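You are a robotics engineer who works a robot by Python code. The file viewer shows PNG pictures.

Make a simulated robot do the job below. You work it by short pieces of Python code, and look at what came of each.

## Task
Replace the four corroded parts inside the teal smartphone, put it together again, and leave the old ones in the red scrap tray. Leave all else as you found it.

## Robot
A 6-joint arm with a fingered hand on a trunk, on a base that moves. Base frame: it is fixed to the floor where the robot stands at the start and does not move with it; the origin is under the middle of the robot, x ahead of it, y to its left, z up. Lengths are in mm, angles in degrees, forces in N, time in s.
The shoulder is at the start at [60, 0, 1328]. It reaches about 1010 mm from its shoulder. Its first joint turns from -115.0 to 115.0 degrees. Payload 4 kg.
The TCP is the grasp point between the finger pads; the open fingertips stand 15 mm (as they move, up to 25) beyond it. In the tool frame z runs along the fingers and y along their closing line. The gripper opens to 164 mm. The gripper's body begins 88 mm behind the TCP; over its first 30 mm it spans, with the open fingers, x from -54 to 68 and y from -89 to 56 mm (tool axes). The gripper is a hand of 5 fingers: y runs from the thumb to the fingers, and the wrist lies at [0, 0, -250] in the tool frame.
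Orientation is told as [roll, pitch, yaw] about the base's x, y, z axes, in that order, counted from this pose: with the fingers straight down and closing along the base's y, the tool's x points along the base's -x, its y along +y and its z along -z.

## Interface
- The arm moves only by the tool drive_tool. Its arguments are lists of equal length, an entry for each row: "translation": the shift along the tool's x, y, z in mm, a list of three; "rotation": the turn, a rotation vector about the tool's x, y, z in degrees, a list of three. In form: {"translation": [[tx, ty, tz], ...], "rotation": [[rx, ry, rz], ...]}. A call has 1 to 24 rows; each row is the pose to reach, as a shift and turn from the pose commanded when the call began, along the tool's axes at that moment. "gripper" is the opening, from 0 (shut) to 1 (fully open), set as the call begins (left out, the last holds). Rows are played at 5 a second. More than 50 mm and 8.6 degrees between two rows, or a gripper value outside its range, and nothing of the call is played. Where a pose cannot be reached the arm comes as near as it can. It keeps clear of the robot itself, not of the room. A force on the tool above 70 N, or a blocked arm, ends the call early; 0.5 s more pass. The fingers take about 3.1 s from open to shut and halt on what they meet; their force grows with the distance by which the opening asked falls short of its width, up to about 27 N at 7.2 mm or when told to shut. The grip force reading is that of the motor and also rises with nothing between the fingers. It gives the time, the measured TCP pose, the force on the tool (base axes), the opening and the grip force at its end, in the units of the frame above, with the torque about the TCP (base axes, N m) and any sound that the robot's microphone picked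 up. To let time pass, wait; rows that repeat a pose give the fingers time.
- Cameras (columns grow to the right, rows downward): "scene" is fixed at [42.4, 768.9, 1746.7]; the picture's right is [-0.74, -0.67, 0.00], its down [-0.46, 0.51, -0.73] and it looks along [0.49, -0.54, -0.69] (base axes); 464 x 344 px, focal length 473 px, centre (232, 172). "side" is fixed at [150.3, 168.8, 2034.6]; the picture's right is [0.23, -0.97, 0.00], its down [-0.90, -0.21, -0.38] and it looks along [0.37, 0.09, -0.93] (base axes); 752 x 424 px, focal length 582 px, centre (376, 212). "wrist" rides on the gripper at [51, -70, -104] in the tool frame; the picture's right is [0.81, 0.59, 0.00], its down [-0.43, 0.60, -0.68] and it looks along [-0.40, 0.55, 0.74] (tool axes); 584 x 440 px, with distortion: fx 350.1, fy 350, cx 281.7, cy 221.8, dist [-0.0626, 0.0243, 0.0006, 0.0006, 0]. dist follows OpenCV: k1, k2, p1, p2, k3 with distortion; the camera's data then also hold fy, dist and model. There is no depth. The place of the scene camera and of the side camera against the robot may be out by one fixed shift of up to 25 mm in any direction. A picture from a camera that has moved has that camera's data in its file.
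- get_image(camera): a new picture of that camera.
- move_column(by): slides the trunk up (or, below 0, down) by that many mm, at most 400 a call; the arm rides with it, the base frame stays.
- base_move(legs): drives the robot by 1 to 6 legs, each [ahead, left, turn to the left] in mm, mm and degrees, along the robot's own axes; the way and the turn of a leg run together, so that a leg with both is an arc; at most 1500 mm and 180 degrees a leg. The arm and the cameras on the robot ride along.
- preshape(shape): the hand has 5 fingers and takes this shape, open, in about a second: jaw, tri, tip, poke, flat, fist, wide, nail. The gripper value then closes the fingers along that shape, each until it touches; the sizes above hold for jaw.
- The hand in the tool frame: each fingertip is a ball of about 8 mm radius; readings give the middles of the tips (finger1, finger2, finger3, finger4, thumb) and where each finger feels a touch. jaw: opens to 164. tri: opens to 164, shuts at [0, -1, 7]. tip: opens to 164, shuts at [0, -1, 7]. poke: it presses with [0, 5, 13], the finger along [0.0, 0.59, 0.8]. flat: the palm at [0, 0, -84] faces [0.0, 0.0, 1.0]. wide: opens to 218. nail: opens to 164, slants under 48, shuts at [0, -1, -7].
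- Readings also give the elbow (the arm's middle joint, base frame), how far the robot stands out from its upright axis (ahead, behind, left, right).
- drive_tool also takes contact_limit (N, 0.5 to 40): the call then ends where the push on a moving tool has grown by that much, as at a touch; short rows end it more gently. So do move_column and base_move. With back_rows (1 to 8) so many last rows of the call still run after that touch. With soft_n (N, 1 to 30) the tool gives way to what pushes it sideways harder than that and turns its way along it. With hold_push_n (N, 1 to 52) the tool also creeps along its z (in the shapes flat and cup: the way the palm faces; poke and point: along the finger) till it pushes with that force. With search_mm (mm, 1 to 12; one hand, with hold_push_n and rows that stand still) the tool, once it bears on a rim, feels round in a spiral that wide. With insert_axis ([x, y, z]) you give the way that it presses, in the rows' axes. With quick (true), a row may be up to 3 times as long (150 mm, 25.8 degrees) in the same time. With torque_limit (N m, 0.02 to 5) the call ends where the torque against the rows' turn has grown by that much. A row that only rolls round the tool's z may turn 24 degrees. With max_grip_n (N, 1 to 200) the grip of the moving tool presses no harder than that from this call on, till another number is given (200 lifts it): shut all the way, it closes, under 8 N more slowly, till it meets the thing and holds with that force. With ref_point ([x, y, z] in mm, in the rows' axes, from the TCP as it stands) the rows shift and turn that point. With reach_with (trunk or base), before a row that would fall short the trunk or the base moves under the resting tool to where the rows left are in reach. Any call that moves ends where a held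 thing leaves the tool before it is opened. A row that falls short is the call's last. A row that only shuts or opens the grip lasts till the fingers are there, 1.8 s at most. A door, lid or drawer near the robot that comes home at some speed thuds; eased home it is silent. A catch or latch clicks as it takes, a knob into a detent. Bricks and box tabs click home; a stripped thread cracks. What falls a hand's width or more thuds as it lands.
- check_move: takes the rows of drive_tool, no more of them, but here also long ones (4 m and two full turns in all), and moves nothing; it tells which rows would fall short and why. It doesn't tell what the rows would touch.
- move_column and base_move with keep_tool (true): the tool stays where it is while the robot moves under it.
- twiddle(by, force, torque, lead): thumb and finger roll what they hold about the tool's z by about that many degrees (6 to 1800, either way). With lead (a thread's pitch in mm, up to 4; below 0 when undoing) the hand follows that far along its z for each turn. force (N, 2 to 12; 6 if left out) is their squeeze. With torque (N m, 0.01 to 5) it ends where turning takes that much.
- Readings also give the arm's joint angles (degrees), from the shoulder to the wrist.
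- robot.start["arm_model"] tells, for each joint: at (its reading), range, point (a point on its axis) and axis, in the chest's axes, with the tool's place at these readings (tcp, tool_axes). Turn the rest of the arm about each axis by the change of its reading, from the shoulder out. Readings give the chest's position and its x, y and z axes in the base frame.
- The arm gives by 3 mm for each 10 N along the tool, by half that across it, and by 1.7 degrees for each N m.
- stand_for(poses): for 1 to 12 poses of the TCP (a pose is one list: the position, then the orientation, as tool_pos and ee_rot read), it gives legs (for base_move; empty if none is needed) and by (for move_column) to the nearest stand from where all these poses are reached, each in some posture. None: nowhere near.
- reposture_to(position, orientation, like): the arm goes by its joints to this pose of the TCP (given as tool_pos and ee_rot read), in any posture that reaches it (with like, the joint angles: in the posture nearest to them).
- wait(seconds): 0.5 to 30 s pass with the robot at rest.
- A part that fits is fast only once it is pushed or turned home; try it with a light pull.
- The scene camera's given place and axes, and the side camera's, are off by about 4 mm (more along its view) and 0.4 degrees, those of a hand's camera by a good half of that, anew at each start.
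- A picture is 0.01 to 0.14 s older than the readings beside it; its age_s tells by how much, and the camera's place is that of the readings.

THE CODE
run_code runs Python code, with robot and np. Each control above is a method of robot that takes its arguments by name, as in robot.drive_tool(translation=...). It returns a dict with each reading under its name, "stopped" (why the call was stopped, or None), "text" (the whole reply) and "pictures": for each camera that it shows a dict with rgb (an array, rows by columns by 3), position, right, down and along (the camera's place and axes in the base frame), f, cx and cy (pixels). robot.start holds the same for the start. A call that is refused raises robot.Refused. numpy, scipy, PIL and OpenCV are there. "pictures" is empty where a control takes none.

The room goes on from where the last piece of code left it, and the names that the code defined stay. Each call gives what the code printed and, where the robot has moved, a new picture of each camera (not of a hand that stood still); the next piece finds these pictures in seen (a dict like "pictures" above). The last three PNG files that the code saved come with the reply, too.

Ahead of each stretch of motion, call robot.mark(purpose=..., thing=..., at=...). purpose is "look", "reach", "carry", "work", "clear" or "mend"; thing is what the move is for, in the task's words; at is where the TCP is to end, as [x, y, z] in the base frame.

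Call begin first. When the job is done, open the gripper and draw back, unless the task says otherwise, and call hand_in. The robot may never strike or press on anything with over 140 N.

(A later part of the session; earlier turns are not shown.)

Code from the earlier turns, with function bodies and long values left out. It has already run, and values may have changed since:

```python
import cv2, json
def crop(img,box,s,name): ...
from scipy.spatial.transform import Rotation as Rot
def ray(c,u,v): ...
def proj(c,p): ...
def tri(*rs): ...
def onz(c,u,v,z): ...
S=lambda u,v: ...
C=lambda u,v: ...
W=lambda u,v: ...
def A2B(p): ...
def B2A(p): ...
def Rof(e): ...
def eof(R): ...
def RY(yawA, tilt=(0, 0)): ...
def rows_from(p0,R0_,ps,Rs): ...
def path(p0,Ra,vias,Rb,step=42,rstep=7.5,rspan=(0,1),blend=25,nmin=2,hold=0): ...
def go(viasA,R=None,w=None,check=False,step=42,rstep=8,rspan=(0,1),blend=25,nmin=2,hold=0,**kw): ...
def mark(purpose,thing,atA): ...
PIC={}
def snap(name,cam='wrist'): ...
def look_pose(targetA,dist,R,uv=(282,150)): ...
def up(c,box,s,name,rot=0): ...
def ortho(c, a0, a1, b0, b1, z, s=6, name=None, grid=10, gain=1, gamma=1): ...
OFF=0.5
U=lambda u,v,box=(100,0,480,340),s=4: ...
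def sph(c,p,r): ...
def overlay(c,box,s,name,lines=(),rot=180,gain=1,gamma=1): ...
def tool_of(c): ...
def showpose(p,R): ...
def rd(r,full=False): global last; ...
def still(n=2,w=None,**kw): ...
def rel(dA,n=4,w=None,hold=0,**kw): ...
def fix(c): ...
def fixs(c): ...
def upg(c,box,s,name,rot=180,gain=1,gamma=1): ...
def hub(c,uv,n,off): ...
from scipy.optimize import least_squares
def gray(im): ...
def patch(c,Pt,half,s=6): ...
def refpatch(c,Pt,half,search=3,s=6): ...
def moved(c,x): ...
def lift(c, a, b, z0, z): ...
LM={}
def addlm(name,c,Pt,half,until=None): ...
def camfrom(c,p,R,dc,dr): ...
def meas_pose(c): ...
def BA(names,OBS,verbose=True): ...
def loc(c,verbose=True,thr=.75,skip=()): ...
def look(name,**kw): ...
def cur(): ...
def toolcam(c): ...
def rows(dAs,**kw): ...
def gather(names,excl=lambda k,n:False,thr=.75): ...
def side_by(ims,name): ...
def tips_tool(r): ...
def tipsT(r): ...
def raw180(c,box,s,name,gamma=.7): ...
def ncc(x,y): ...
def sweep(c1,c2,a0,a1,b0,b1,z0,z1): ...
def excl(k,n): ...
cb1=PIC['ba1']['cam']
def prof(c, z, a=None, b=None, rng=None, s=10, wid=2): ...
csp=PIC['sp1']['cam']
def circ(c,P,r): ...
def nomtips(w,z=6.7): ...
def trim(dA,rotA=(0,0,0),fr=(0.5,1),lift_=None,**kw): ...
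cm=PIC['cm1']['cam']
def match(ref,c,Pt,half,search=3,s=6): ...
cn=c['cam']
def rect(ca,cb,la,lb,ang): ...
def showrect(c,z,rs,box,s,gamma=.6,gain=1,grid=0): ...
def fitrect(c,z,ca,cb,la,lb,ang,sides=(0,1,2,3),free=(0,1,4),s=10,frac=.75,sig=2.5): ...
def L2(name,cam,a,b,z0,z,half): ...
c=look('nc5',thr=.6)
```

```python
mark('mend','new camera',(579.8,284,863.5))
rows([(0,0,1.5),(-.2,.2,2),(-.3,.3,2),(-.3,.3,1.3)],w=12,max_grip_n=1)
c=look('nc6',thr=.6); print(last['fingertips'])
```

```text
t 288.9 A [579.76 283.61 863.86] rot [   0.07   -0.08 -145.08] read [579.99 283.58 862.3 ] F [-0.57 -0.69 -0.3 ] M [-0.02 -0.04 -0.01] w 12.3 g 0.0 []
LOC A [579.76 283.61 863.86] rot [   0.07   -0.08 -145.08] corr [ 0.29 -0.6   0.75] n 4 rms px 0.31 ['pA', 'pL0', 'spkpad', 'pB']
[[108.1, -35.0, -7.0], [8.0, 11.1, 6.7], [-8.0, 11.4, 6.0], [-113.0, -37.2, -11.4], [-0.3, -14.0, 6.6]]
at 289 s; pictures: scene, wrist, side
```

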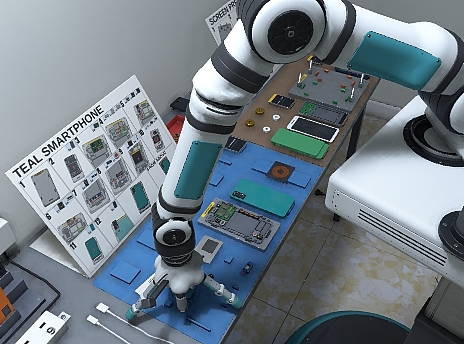

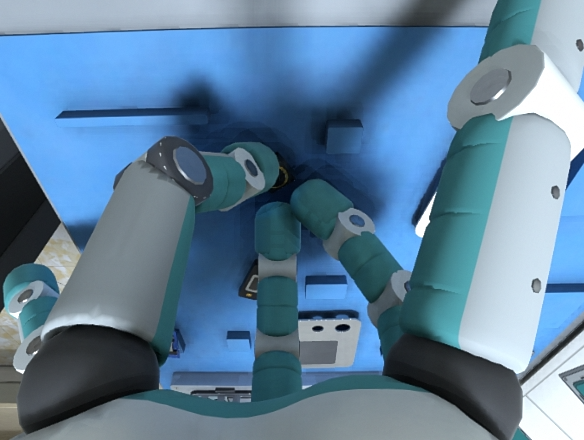

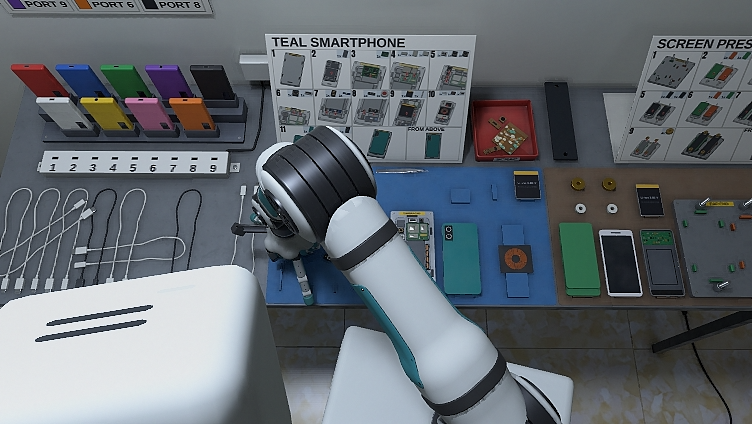

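```python
rows([(0,0,-.45)]*5,w=0.2,max_grip_n=1)
print(last['fingertips'])
```

```text
t 290.7 A [581.05 284.26 865.94] rot [   0.17    0.09 -145.09] read [580.57 284.27 864.6 ] F [-0.04 -1.02  8.2 ] M [-0.04 -0.02 -0.03] w 0.3 g 1.1 ['mean force: [1.26, -1.49, 7.62]', 'touch: [-, [3.1, 2.5, 13.8], -, -, -]']
[[108.1, -35.0, -7.0], [4.1, 3.6, 9.4], [-7.8, 6.5, 8.0], [-110.0, -36.2, -8.1], [0.7, -7.1, 7.3]]
at 291 s; pictures: scene, wrist, side
```

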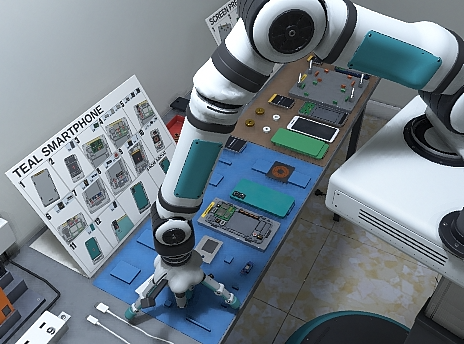

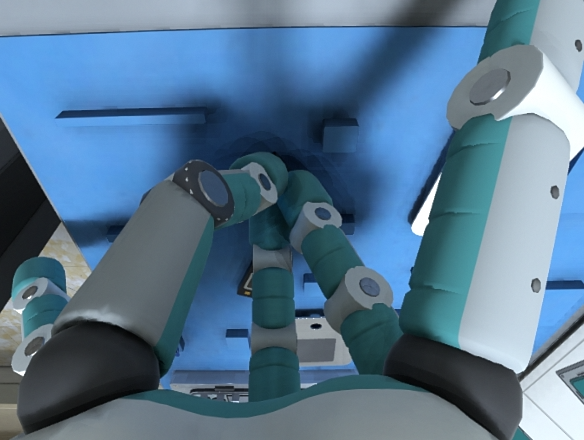

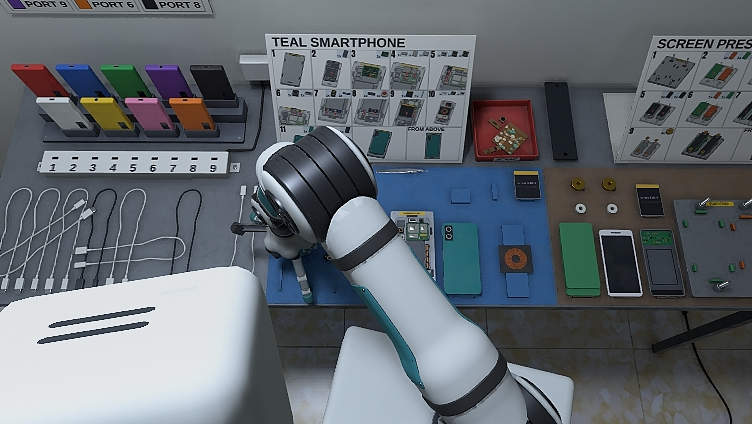

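```python
rows([(0,0,1.5),(0,0,2),(0,0,1.5),(0,0,.7)],w=13,max_grip_n=1)
c=look('nc7',thr=.6); print(last['fingertips'])
side_by([showrect(PIC[k]['cam'],848.5,[rect(578.45,285.95,13.7,13.7,35.3)],(562,595,269,302),18,gamma=.45) for k in['nc6','nc7']],'a.png')
```

```text
t 291.7 A [579.64 283.91 864.13] rot [   0.06   -0.09 -145.02] read [579.4  284.13 863.6 ] F [ 0.01 -0.82  0.  ] M [-0.04 -0.03 -0.01] w 12.8 g 0.1 []
LOC A [579.64 283.91 864.13] rot [   0.06   -0.09 -145.02] corr [ 0.19 -0.18  0.19] n 4 rms px 0.25 ['pA', 'pL0', 'spkpad', 'pB']
[[112.2, -36.6, -9.9], [9.1, 11.8, 7.3], [-9.4, 11.9, 6.4], [-110.3, -36.1, -9.2], [0.1, -14.3, 6.9]]
at 292 s; pictures: scene, wrist, side, a.png
```

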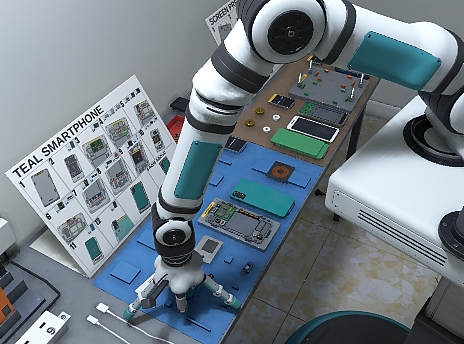

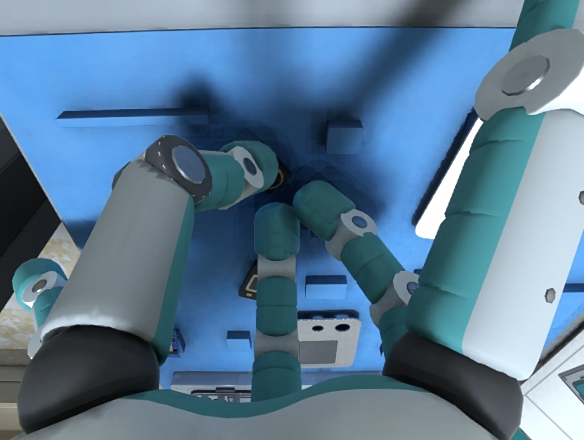

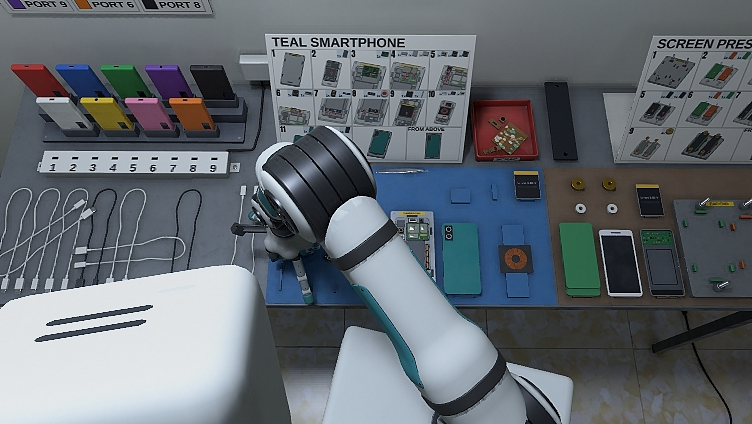

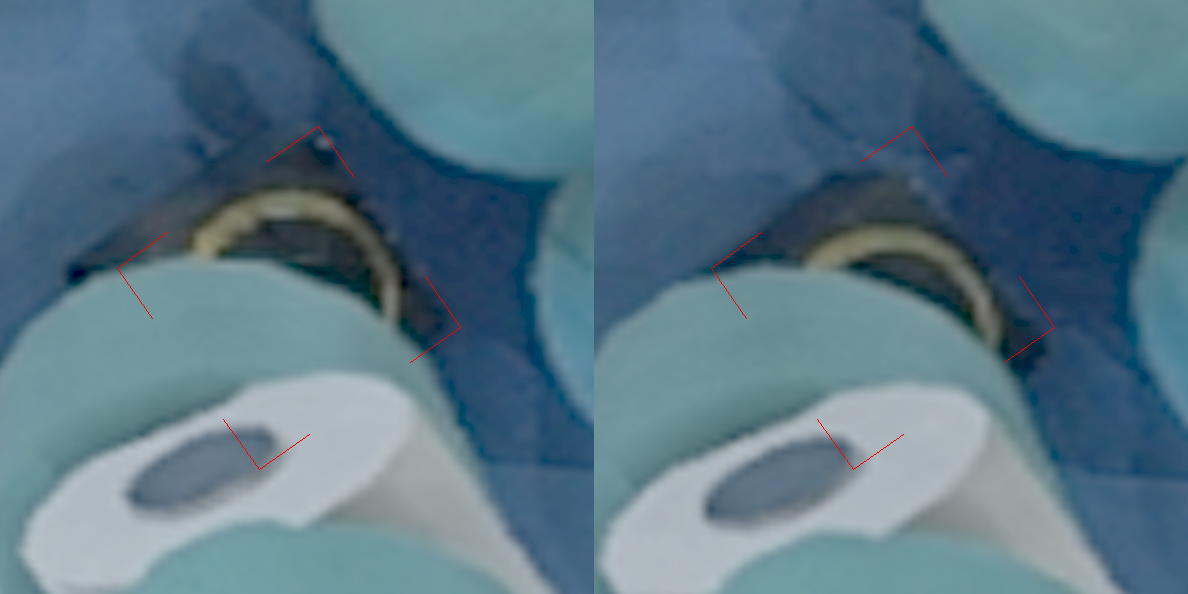

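```python
def ringfit(c,z,ca,cb,r=5.7,R_=9,s=10,show=None):
    im=ortho(c,ca-R_,ca+R_,cb-R_,cb+R_,z,s).astype(float); gold=im[...,0]-im[...,2]
    th=max(8,gold.max()*.45); ii,jj=np.nonzero(gold>th); w=gold[ii,jj]; A_=ca+R_-(ii+.5)/s; B_=cb+R_-(jj+.5)/s
    s_=least_squares(lambda x:np.sqrt(w/w.max())*(np.hypot(A_-x[0],B_-x[1])-(r if r else x[2])),[ca,cb]+([] if r else [5.7]),loss='soft_l1',f_scale=.5)
    return s_.x.round(2),len(ii)
print(ringfit(cn,848.5,578.4,285.9,r=None))
r0=ringfit(cn,848.5,578.4,285.9,r=None)[0][2]
for k in ['nc6','nc7']: print(k,ringfit(PIC[k]['cam'],848.5,577.4,285.9,r=r0))
x=ringfit(PIC['nc7']['cam'],848.5,577.4,285.9,r=r0)[0]
showrect(PIC['nc7']['cam'],848.5,[rect(x[0],x[1],13.7,13.7,37)],(562,595,269,302),25,gamma=.45).save('a.png')
```

```text
(array([578.39, 286.02,   5.44]), 3777)
nc6 (array([578.32, 286.03]), 567)
nc7 (array([576.26, 286.02]), 433)
at 292 s; pictures: a.png
```

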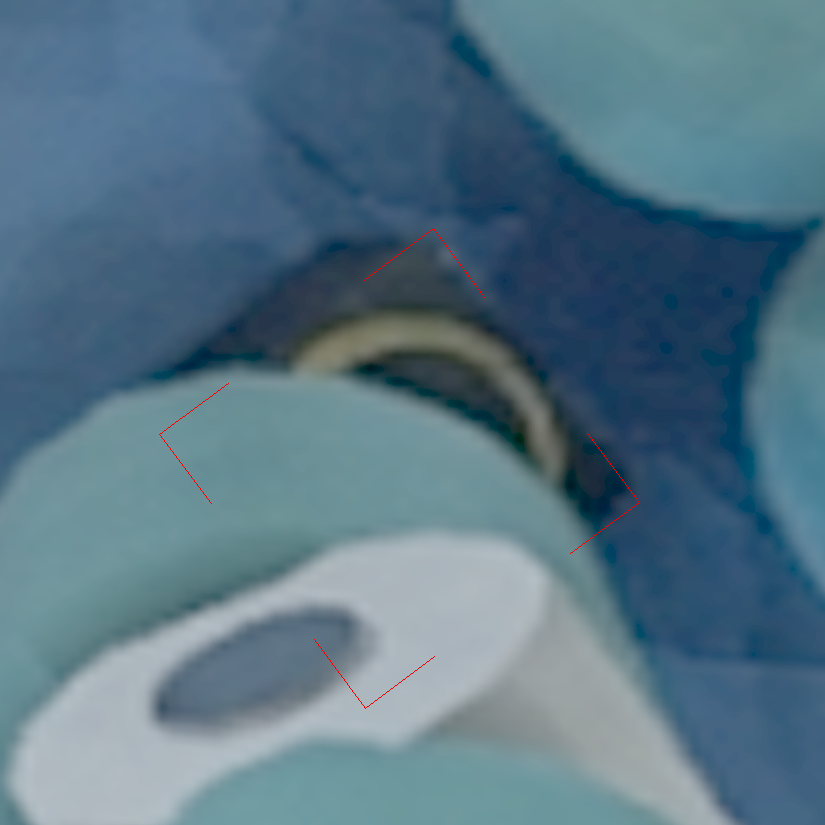

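```python
go([(577.0,285.0,864.2)],RY(-143.5),nmin=3)
c=look('nc8',thr=.6); print(ringfit(c['cam'],848.5,576.3,286,r=r0))
```

```text
t 292.5 A [577.71 284.55 864.  ] rot [   0.08   -0.28 -143.55] read [577.06 285.51 864.5 ] F [-0.77 -0.23  0.7 ] M [-0.02 -0.03  0.  ] w 13.2 g 0.1 []
LOC A [577.71 284.54 864.  ] rot [   0.08   -0.28 -143.56] corr [ 1.3  -0.74 -0.16] n 4 rms px 0.27 ['pA', 'pL0', 'spkpad', 'pB']
(array([576.32, 285.73]), 1034)
at 293 s; pictures: scene, wrist, side
```

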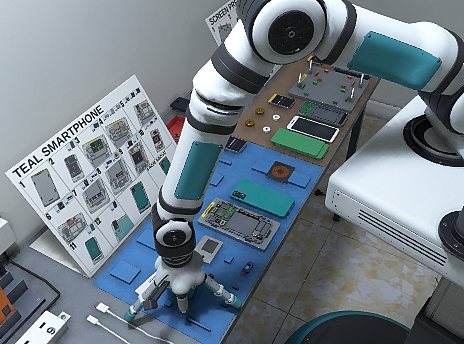

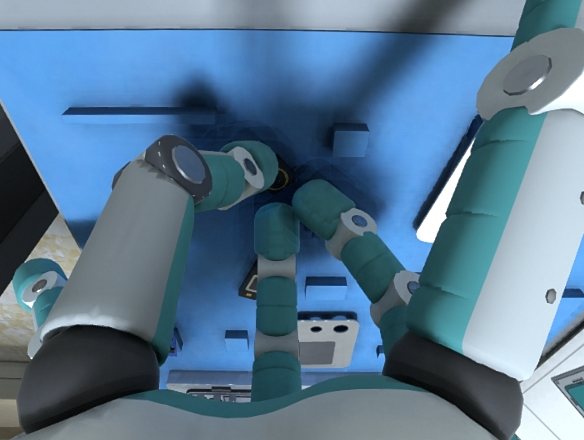

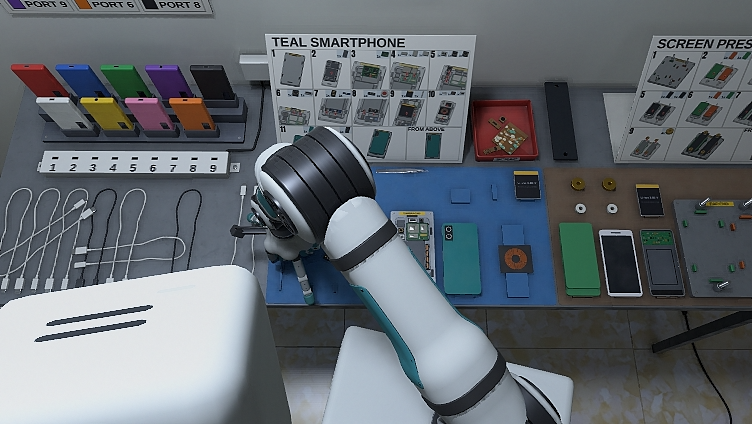

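```python
rows([(-.3,0,.25)]*5,w=0.4,max_grip_n=1)
print(last['fingertips'])
c=look('nc9',thr=.6); print(ringfit(c['cam'],848.5,576.3,286,r=r0))
raw180(c,(230,190,370,330),7,'a.png',.45)
```

```text
t 294.3 A [577.82 284.79 865.76] rot [   0.15   -0.25 -143.5 ] read [576.78 284.75 864.5 ] F [ 0.61 -0.45  5.2 ] M [-0.02  0.03 -0.01] w 0.0 g 1.4 ['mean force: [0.6, -0.2, 4.68]', 'touch: [-, -, [-3.3, 2.4, 13.1], -, -]']
[[110.0, -35.2, -8.2], [7.3, 6.5, 7.8], [-4.7, 4.1, 10.0], [-108.5, -35.4, -6.5], [0.4, -6.7, 8.2]]
LOC A [577.82 284.78 865.74] rot [   0.15   -0.25 -143.51] corr [ 1.17 -0.67  0.7 ] n 4 rms px 0.51 ['pA', 'pL0', 'pL1', 'spkpad']
Traceback (most recent call last):
  File "code171", line 3, in <module>
    c=look('nc9',thr=.6); print(ringfit(c['cam'],848.5,576.3,286,r=r0))
                                ~~~~~~~^^^^^^^^^^^^^^^^^^^^^^^^^^^^^^^
  File "code169", line 4, in ringfit
    s_=least_squares(lambda x:np.sqrt(w/w.max())*(np.hypot(A_-x[0],B_-x[1])-(r if r else x[2])),[ca,cb]+([] if r else [5.7]),loss='soft_l1',f_scale=.5)
  File "code169", line 4, in <lambda>
    s_=least_squares(lambda x:np.sqrt(w/w.max())*(np.hypot(A_-x[0],B_-x[1])-(r if r else x[2])),[ca,cb]+([] if r else [5.7]),loss='soft_l1',f_scale=.5)
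                                        ~~~~~^^
ValueError: zero-size array to reduction operation maximum which has no identity
at 294 s; pictures: scene, wrist, side
```

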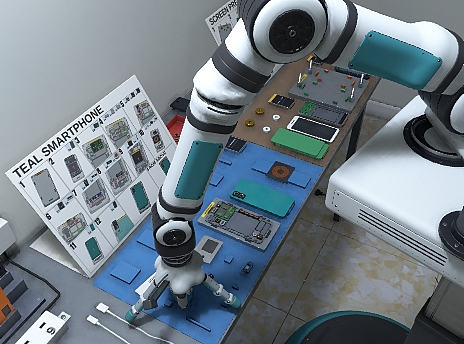

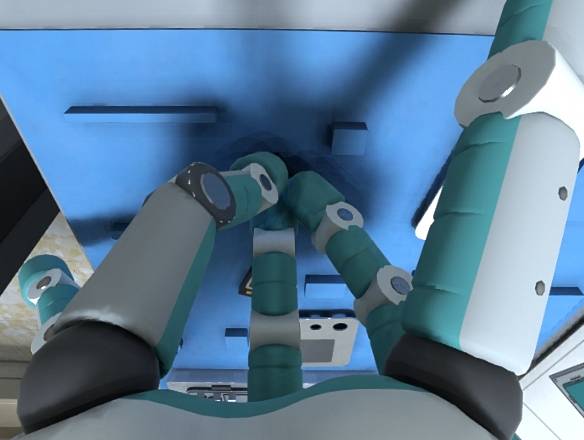

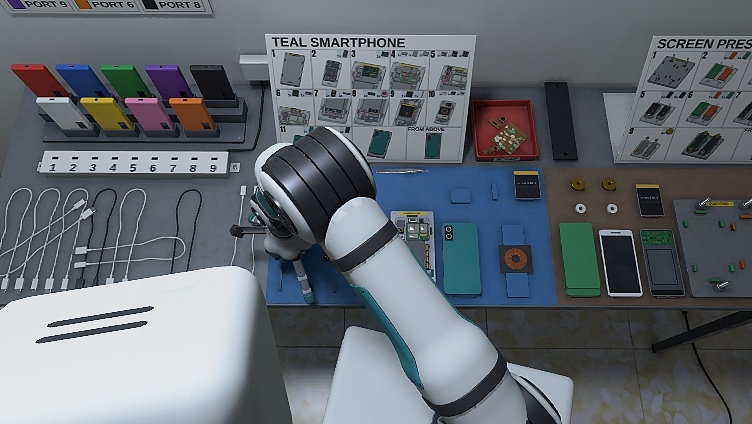

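```python
mark('mend','new camera',(577.5,284.5,872))
rows([(0,0,2),(0,0,3),(0,0,6),(0,0,12)],w=30)
rd(robot.preshape(shape='nail'))
c=look('nc10',thr=.6); x=ringfit(c['cam'],848.5,576.3,286,r=r0)[0]; print(x)
xr=fitrect(c['cam'],848.3,x[0],x[1],13.7,13.7,37,free=(4,)); print(xr)
showrect(c['cam'],848.3,[rect(*xr)],(562,595,269,302),25,gamma=.45).save('a.png')
```

```text
t 295.5 A [576.67 284.62 875.64] rot [   0.04   -0.32 -143.55] read [576.32 284.14 874.3 ] F [ 0.16  0.68 -0.4 ] M [ 0.03 -0.04  0.04] w 29.9 g 0.0 []
t 296.4 A [576.97 284.85 875.61] rot [   0.05   -0.33 -143.51] read [576.71 284.46 874.3 ] F [-0.59  0.55 -0.4 ] M [-0.02 -0.01  0.  ] w 155.4 g 0.0 []
LOC A [576.99 284.84 875.59] rot [   0.05   -0.33 -143.52] corr [ 0.42 -0.55  0.2 ] n 4 rms px 0.18 ['pA', 'pL1', 'spkpad', 'pB']
[576.45 286.43]
[576.45 286.43  13.7   13.7   37.39]
at 297 s; pictures: scene, wrist, side, a.png
```

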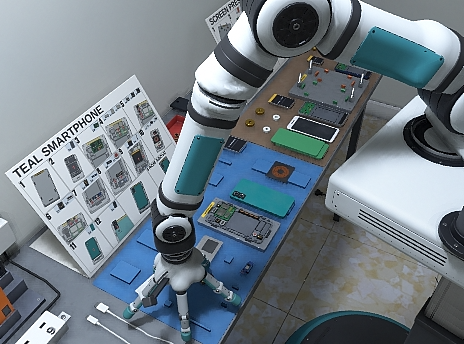

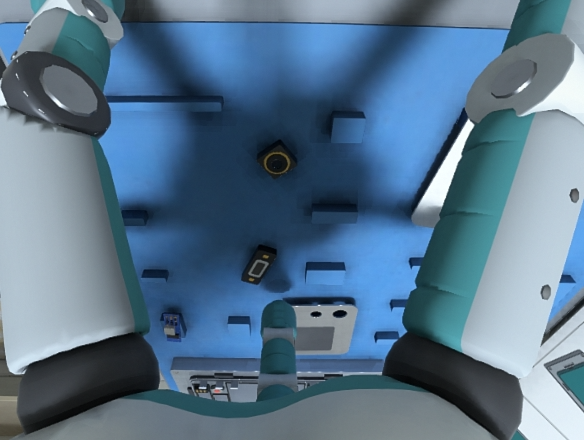

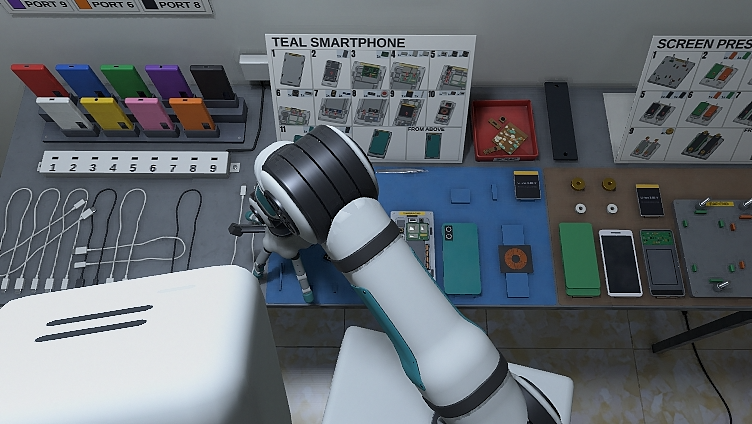

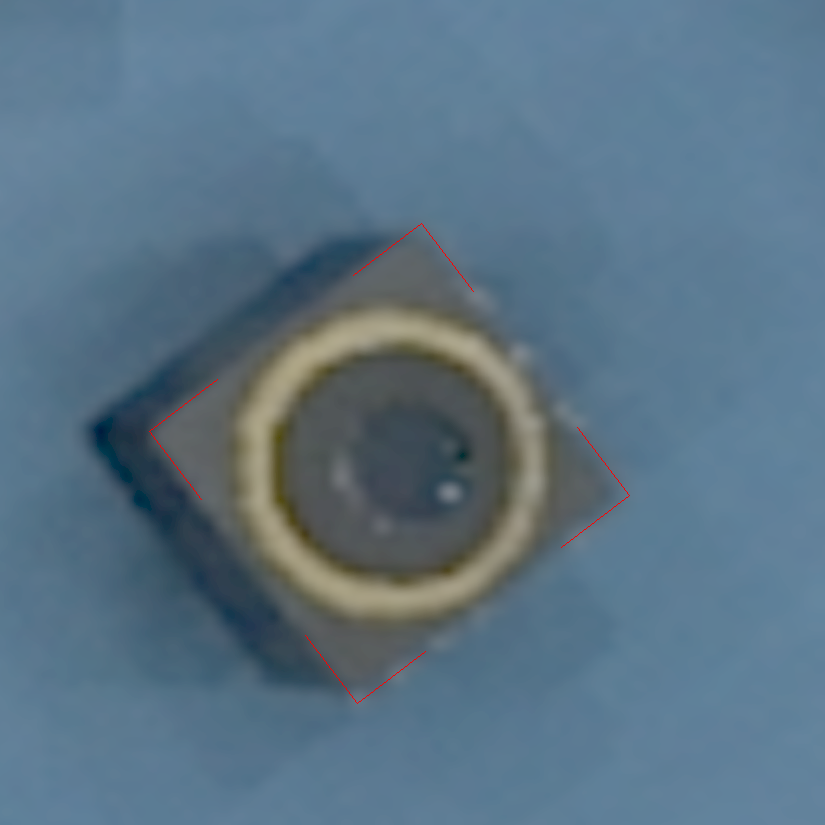

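```python
def ydir(yaw): t=np.radians(yaw); return np.array([-np.sin(t),np.cos(t),0])
def xdir(yaw): t=np.radians(yaw); return np.array([-np.cos(t),-np.sin(t),0])
def steps(ptsA,R=None,**kw):
    # explicit way points (A frame), one per row, orientation reached evenly
    p0,Ra=cur(); R=Ra if R is None else R; rv=Rot.from_matrix(Ra.T@R).as_rotvec(degrees=True); n=len(ptsA); nr=kw.pop('nrot',n)
    T=[(Ra.T@(A2B(P)-p0)).tolist() for P in ptsA]; Q=[(rv*min(1,(i+1)/nr)).tolist() for i in range(n)]
    if 'w' in kw: kw['gripper']=float(np.clip(kw.pop('w')/164,0,1))
    return rd(robot.drive_tool(translation=T,rotation=Q,**kw))
tgt=np.array([576.45,286.43,0])+1.6*ydir(-142.6)
mark('reach','new camera',(tgt[0],tgt[1],848.7))
zs=list(np.linspace(875,868,11))+[866,862,857.5,854,853.5]
steps([(tgt[0],tgt[1],z) for z in zs],RY(-142.6),w=19,max_grip_n=10,nrot=8)
c=look('nc11',thr=.6); print(last['fingertips'])
```

```text
t 300.2 A [578.   285.38 853.98] rot [   0.22    0.39 -142.59] read [577.57 285.08 852.8 ] F [ 0.24  0.15 -1.  ] M [-0.02  0.    0.  ] w 19.2 g 0.0 []
LOC A [578.   285.38 853.98] rot [   0.22    0.39 -142.59] corr [ 0.4  -0.15  0.68] n 4 rms px 0.32 ['pA', 'pL0', 'spkpad', 'pB']
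[[112.2, -37.4, -11.7], [10.5, 14.0, -6.9], [-10.1, 14.6, -8.3], [-111.4, -35.7, -9.6], [-0.6, -17.1, -7.7]]
at 300 s; pictures: scene, wrist, side
```

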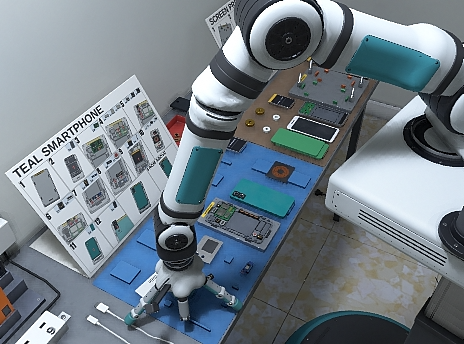

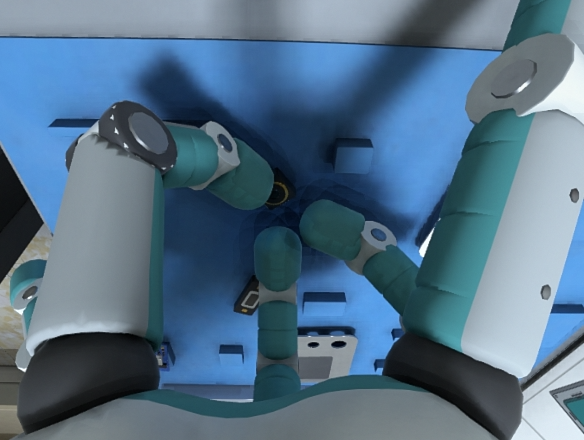

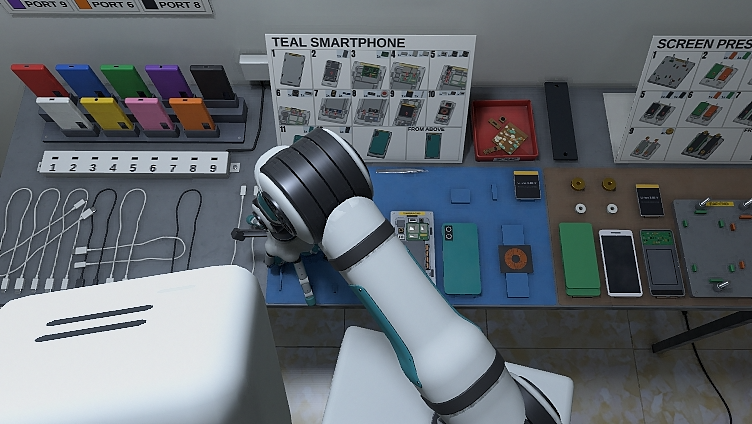

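```python
print(ringfit(c['cam'],848.5,576.4,286.4,r=r0))
go([(tgt[0],tgt[1],848.6)],RY(-142.6),step=1.5,contact_limit=1.5)
c=look('nc12',thr=.6); print(last['fingertips']); print(ringfit(c['cam'],848.5,576.4,286.4,r=r0))
```

```text
(array([576.44, 286.44]), 1082)
t 301.4 A [576.75 285.25 848.68] rot [  -0.09   -0.19 -142.54] read [576.78 286.5  847.7 ] F [1.04 0.06 1.3 ] M [0.02 0.01 0.  ] w 19.0 g 0.1 []
LOC A [576.77 285.25 848.67] rot [  -0.09   -0.19 -142.54] corr [ 0.09 -0.42 -0.16] n 4 rms px 0.28 ['pA', 'pL0', 'spkpad', 'pB']
[[112.2, -37.4, -11.7], [10.5, 14.0, -6.9], [-11.5, 15.7, -7.8], [-111.6, -36.6, -10.7], [-0.6, -17.1, -7.7]]
(array([576.53, 286.48]), 1545)
at 301 s; pictures: scene, wrist, side
```

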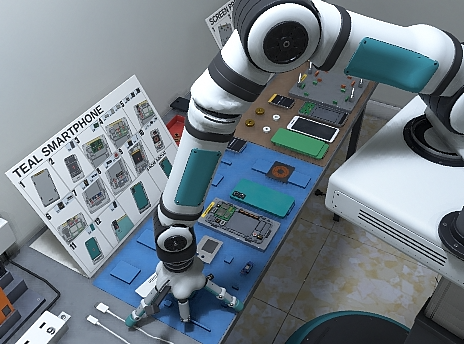

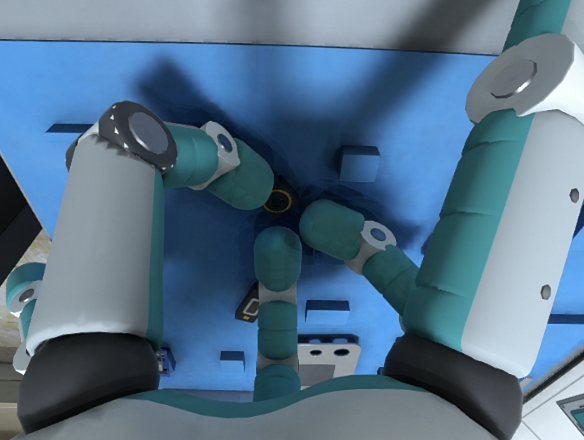

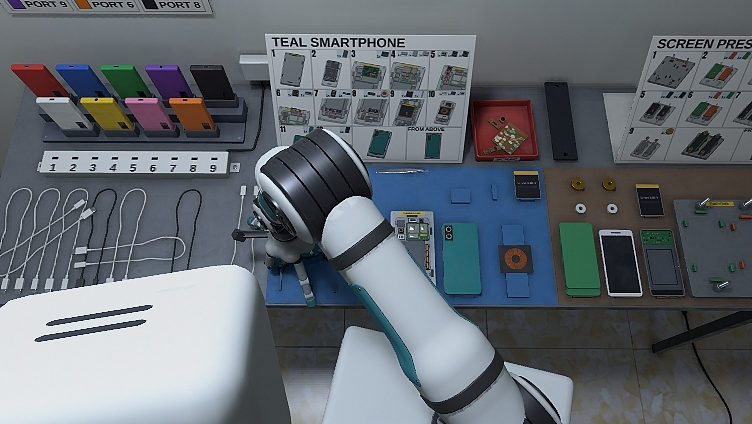

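```python
still(2,w=3,max_grip_n=1.5)
print(last['fingertips'])
c=look('nc13',thr=.6)
raw180(c,(240,180,370,300),8,'a.png',.45)
```

```text
t 302.5 A [576.43 285.11 848.39] rot [  -0.07   -0.23 -142.44] read [576.76 286.4  847.6 ] F [ 0.34  0.13 -1.  ] M [0.01 0.01 0.01] w 10.4 g 1.0 ['mean force: [-0.27, -0.01, 0.48]', 'touch: [-, [5.9, 6.0, -0.5], [-8.6, 5.6, -0.1], -, [-1.3, -6.7, -0.2]]']
[[110.8, -36.4, -8.7], [7.6, 11.1, -6.8], [-8.8, 12.1, -7.3], [-109.3, -34.8, -7.2], [0.1, -12.9, -7.4]]
LOC A [576.64 285.17 848.73] rot [  -0.11   -0.18 -142.52] corr [ 0.   -0.39 -0.  ] n 4 rms px 0.34 ['pA', 'pL0', 'spkpad', 'pB']
at 303 s; pictures: scene, wrist, side, a.png
```

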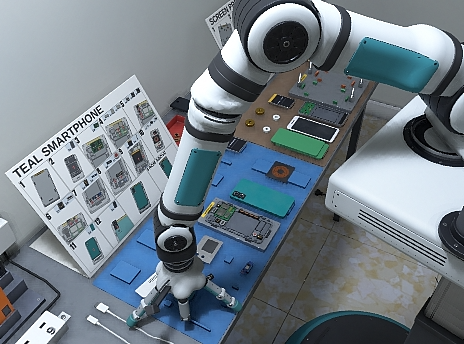

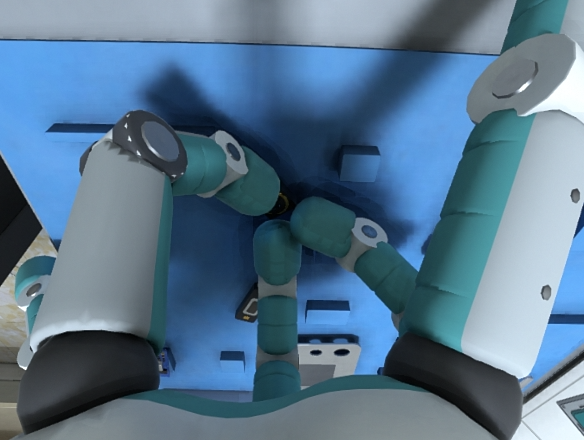

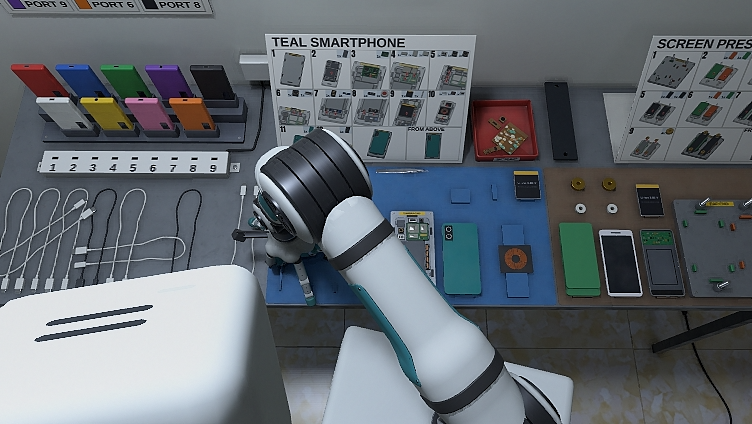

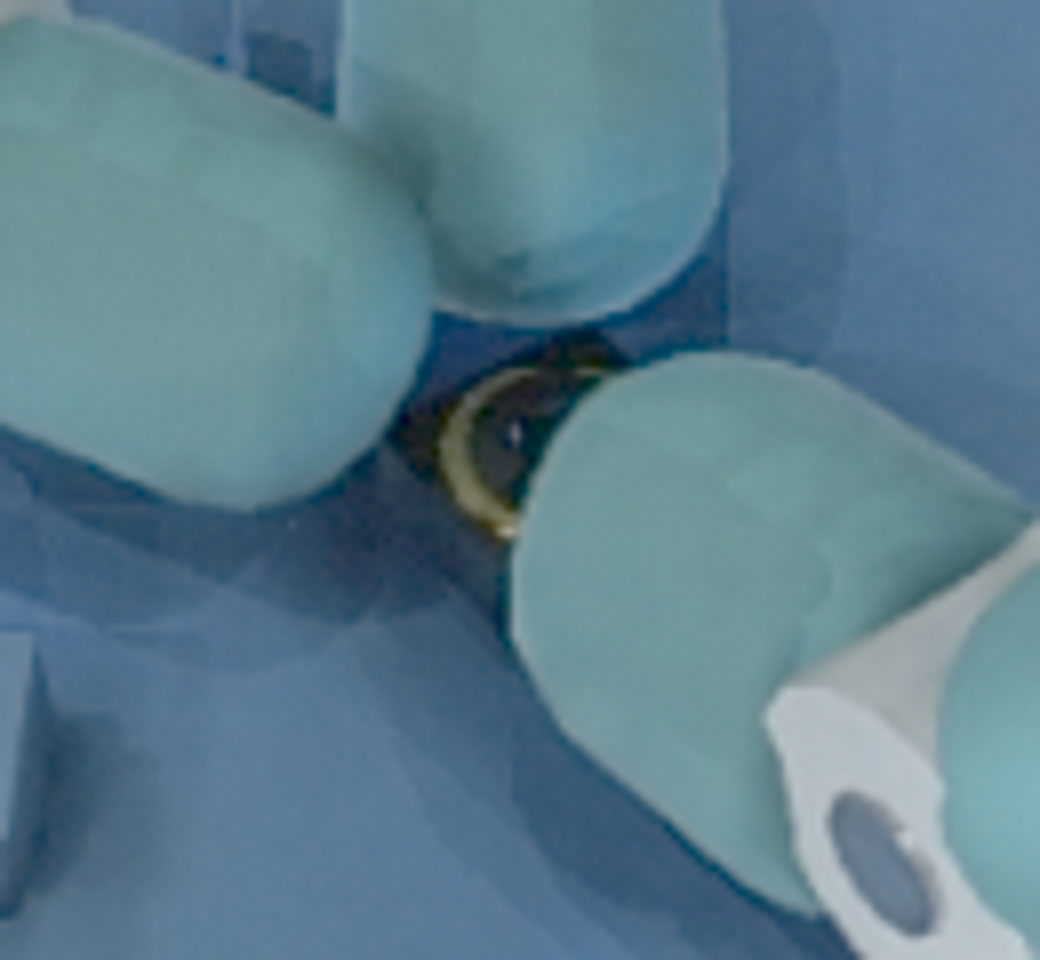

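```python
def orthoT(c,x0,x1,y0,y1,zt,s,gamma=.5):
    # view in the tool frame: picture up = +y, picture left = +x
    tc=toolcam(c); H=int((y1-y0)*s);Wd=int((x1-x0)*s)
    yy,xx=np.meshgrid(y1-(np.arange(H)+.5)/s,x1-(np.arange(Wd)+.5)/s,indexing='ij')
    uv=proj(tc,np.stack([xx.ravel(),yy.ravel(),np.full(xx.size,zt)],1)).reshape(H,Wd,2).astype(np.float32)-OFF
    im=cv2.remap(c['rgb'],uv[...,0],uv[...,1],cv2.INTER_CUBIC)
    return np.clip(255*(im/255.)**gamma,0,255).astype(np.uint8)
def inT(c,PA): return c['R'].T@(A2B(PA)-c['p'])
x=ringfit(c['cam'],848.5,576.4,286.0,r=r0,R_=7)[0]; print('ring',x,inT(c,(x[0],x[1],848.5)))
mark('carry','new camera',(641,59,863.4))
go([(576.6,285.2,872),(610,170,888),(641,59.5,884),(641,59.5,871)],RY(-90),step=22,blend=12,rspan=(.1,.8),max_grip_n=2)
c=look('nc14'); print(last['fingertips'])
zr=B2A(c['p'])[2]-.2
x=ringfit(c['cam'],zr,640,59,r=r0,R_=7)[0]; print('ring',x,inT(c,(x[0],x[1],zr)))
side_by([showrect(c['cam'],zr,[rect(x[0],x[1],13.7,13.7,0)],(625,655,44,74),25,gamma=.45)],'a.png')
raw180(c,(230,170,370,300),7,'b.png',.45)
```

```text
ring [575.05 285.16] [-1.27 -0.96  0.23]
t 306.1 A [639.91  59.35 869.76] rot [  0.17   0.09 -90.4 ] read [640.82  59.68 868.8 ] F [ 0.11  0.9  -0.1 ] M [ 0.04 -0.02 -0.03] w 11.3 g 1.7 ['touch: [-, [6.0, 6.0, 0.7], [-7.4, 4.9, -1.3], -, [-1.4, -8.6, 0.7]]']
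LOC A [639.91  59.35 869.76] rot [  0.17   0.09 -90.4 ] corr [-1.03 -0.21  0.69] n 4 rms px 0.47 ['clampL1', 's5a', 'shA2', 'ant1']
[[109.2, -34.4, -7.4], [7.6, 11.1, -6.8], [-9.3, 11.2, -8.6], [-105.9, -35.1, -4.9], [0.1, -12.9, -7.4]]
ring [638.88  58.13] [-1.23 -1.02  0.2 ]
at 306 s; pictures: scene, wrist, side, a.png, b.png
```

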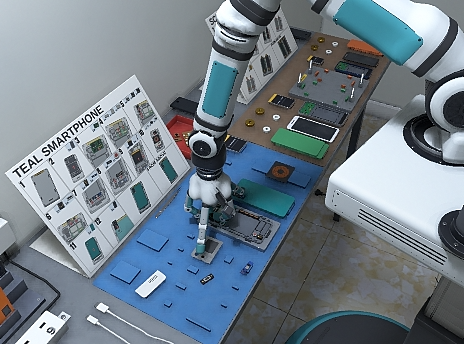

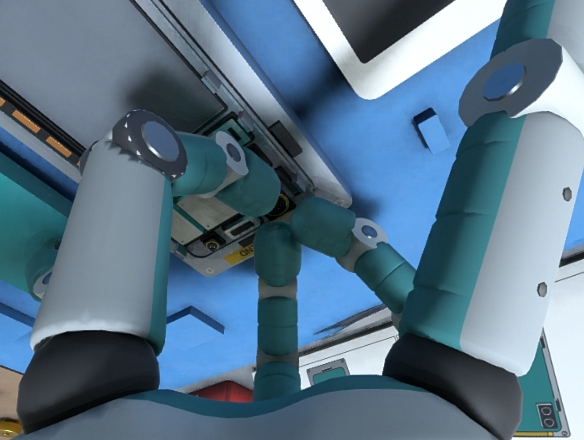

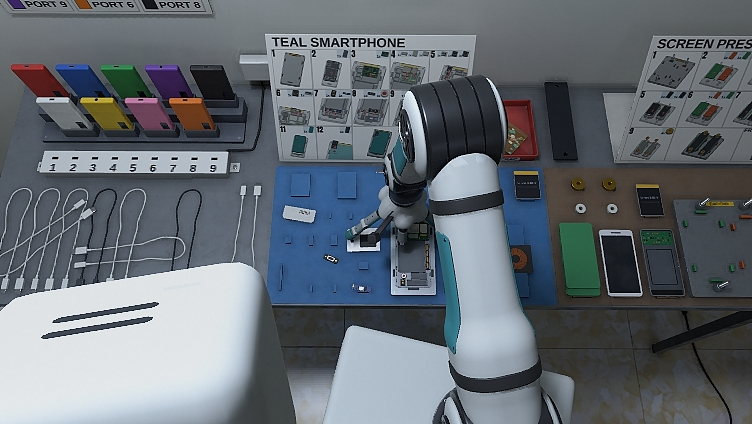

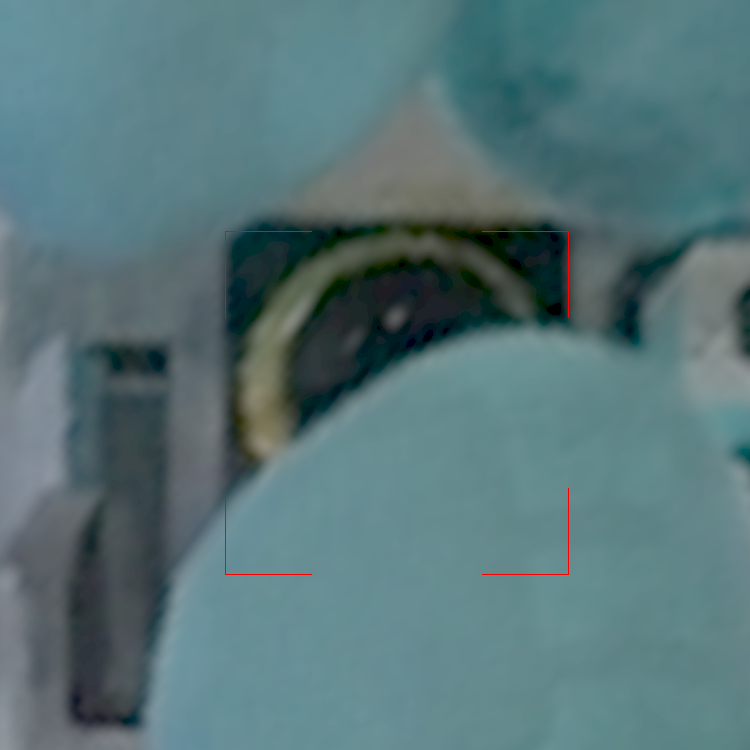

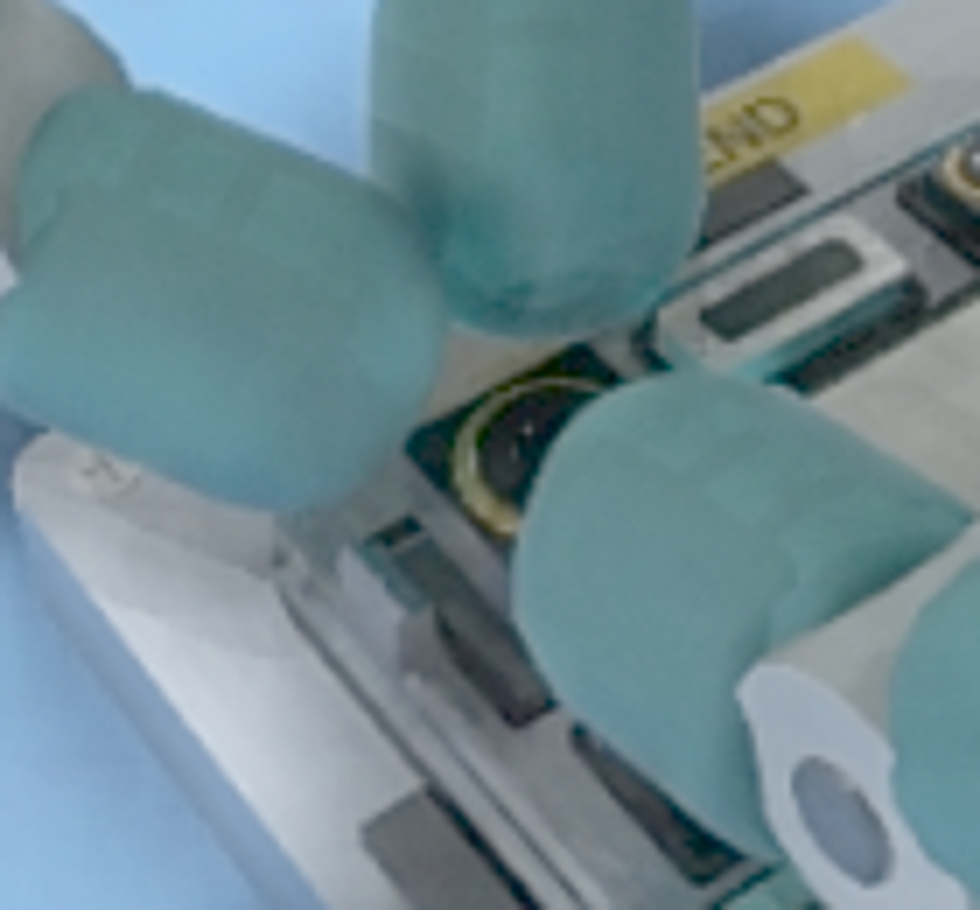

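```python
cm5=PIC['cm5']['cam']; c14=PIC['nc14']['cam']
for nm,box in dict(ear=(643,651,26,42),fc=(643,651,11,20),lab=(662,672,12,30)).items():
    print(nm,sweep(cm,cb1,*box,853,866),sweep(cm,csp,*box,853,866),sweep(cm,c14,*box,853,866))
side_by([ortho(cm,600,680,-15,85,861,5,'',10,gamma=.7),ortho(c14,600,680,-15,85,861,5,'',10,gamma=.6),ortho(cm5,600,680,-15,85,861,5,'',10,gamma=.6)],'a.png')
```

```text
ear (np.float64(861.5), 0.94) (np.float64(861.6), 0.91) (np.float64(861.6), 0.87)
fc (np.float64(861.7), 0.63) (np.float64(861.8), 0.56) (np.float64(862.5), 0.71)
lab (np.float64(855.0), 0.58) (np.float64(855.0), 0.61) (np.float64(855.9), 0.66)
at 306 s; pictures: a.png
```

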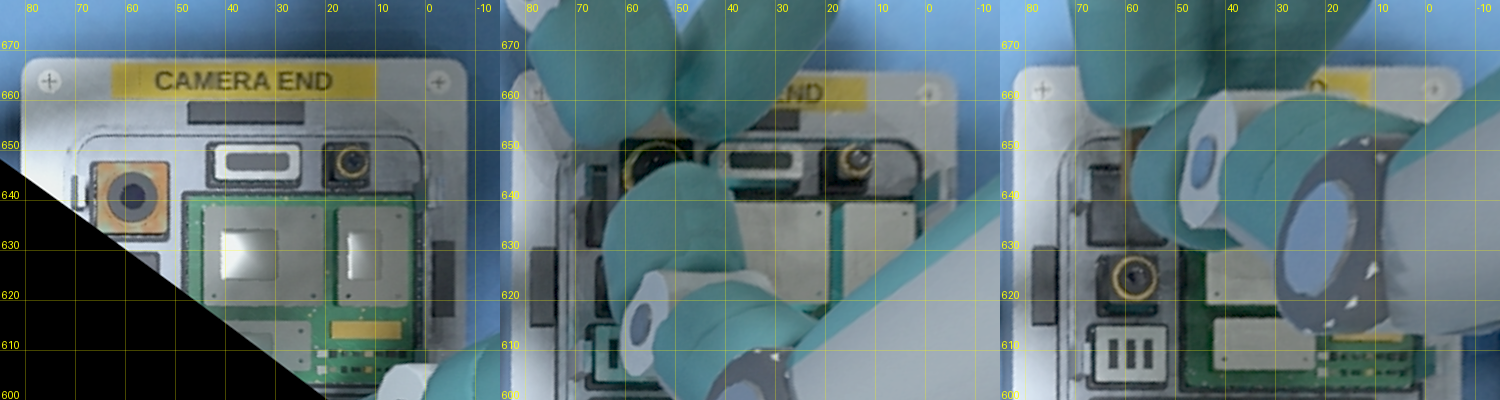

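```python
L2('ear',cm,647.6,31,861,861.55,5)
L2('fcam',cm,647.7,14.8,861,861.8,3.5)
L2('labR',cm,663.7,22,861,855.0,4)
L2('scFR',cm,663.7,-2.5,861,855.1,4.5)
L2('shA3',cm,636.8,22.2,861,862.6,3)
for n in ['clampL2','s5a']: LM.pop(n,None)
c=loc(PIC['nc14'],thr=.65)
for n,uv in c['ob']: print(n,(proj(c['cam'],A2B(LM[n]['P']))[0]-uv).round(2))
c5=loc(PIC['cm5'],thr=.65)
q=[rect(640,58.8,13.7,13.7,0),rect(640,58.8,16.2,16.2,0)]
side_by([showrect(k,859.2,q,(626,654,45,73),16,gamma=.5) for k in (cm,c5['cam'],c['cam'])],'a.png')
```

```text
LOC A [639.92  59.47 869.48] rot [  0.03   0.13 -90.19] corr [-1.02 -0.08  0.42] n 8 rms px 0.34 ['clampL1', 'R1', 'shA2', 'ant1', 'ear', 'fcam', 'labR', 'shA3']
clampL1 [0.04 0.14]
R1 [ 0.63 -0.17]
shA2 [-0.8  -0.26]
ant1 [-0.48  0.58]
ear [0.16 0.1 ]
fcam [-0.01 -0.17]
labR [ 0.01 -0.07]
shA3 [ 0.24 -0.06]
LOC A [640.38  58.75 895.61] rot [  0.22  -0.1  -90.01] corr [-1.19  0.5   0.05] n 9 rms px 0.23 ['scFL', 'clampL1', 'scFL0', 'sim', 'shA', 'shB2', 'ant0', 'ant1', 'ant2']
at 306 s; pictures: a.png
```

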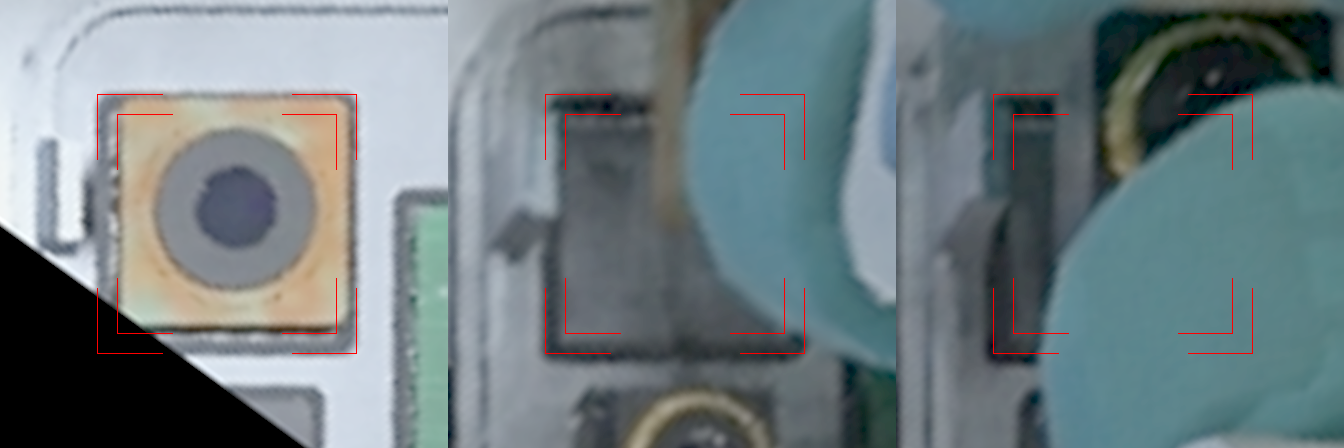

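```python
go([(641.0,60.0,867.5),(641.0,60.0,865.3)],RY(-90),step=1.2,blend=1,contact_limit=1.5)
c=look('nc15',thr=.65)
zr=B2A(c['p'])[2]-.2
x=ringfit(c['cam'],zr,640,59,r=r0,R_=7)[0]; print('ring',x,inT(c,(x[0],x[1],zr)))
side_by([showrect(c['cam'],z,q,(626,654,45,73),20,gamma=.45) for z in (859.2,zr)],'a.png')
```

```text
t 307.5 A [641.49  60.41 866.2 ] rot [  0.06  -0.06 -89.73] read [642.23  61.3  864.9 ] F [-0.94 -0.08 -0.5 ] M [-0.   -0.01 -0.01] w 11.3 g 2.2 ['touch: [-, [5.9, 5.7, 0.3], [-7.3, 5.5, -1.0], -, [-0.3, -8.5, -0.4]]']
LOC A [641.46  60.46 866.26] rot [ -0.12   0.01 -89.67] corr [-0.46 -0.77  1.47] n 8 rms px 0.25 ['clampL1', 'R1', 'ant0', 'ant1', 'ear', 'fcam', 'labR', 'shA3']
ring [640.6   59.25] [-1.21 -0.86  0.2 ]
at 308 s; pictures: scene, wrist, side, a.png
```

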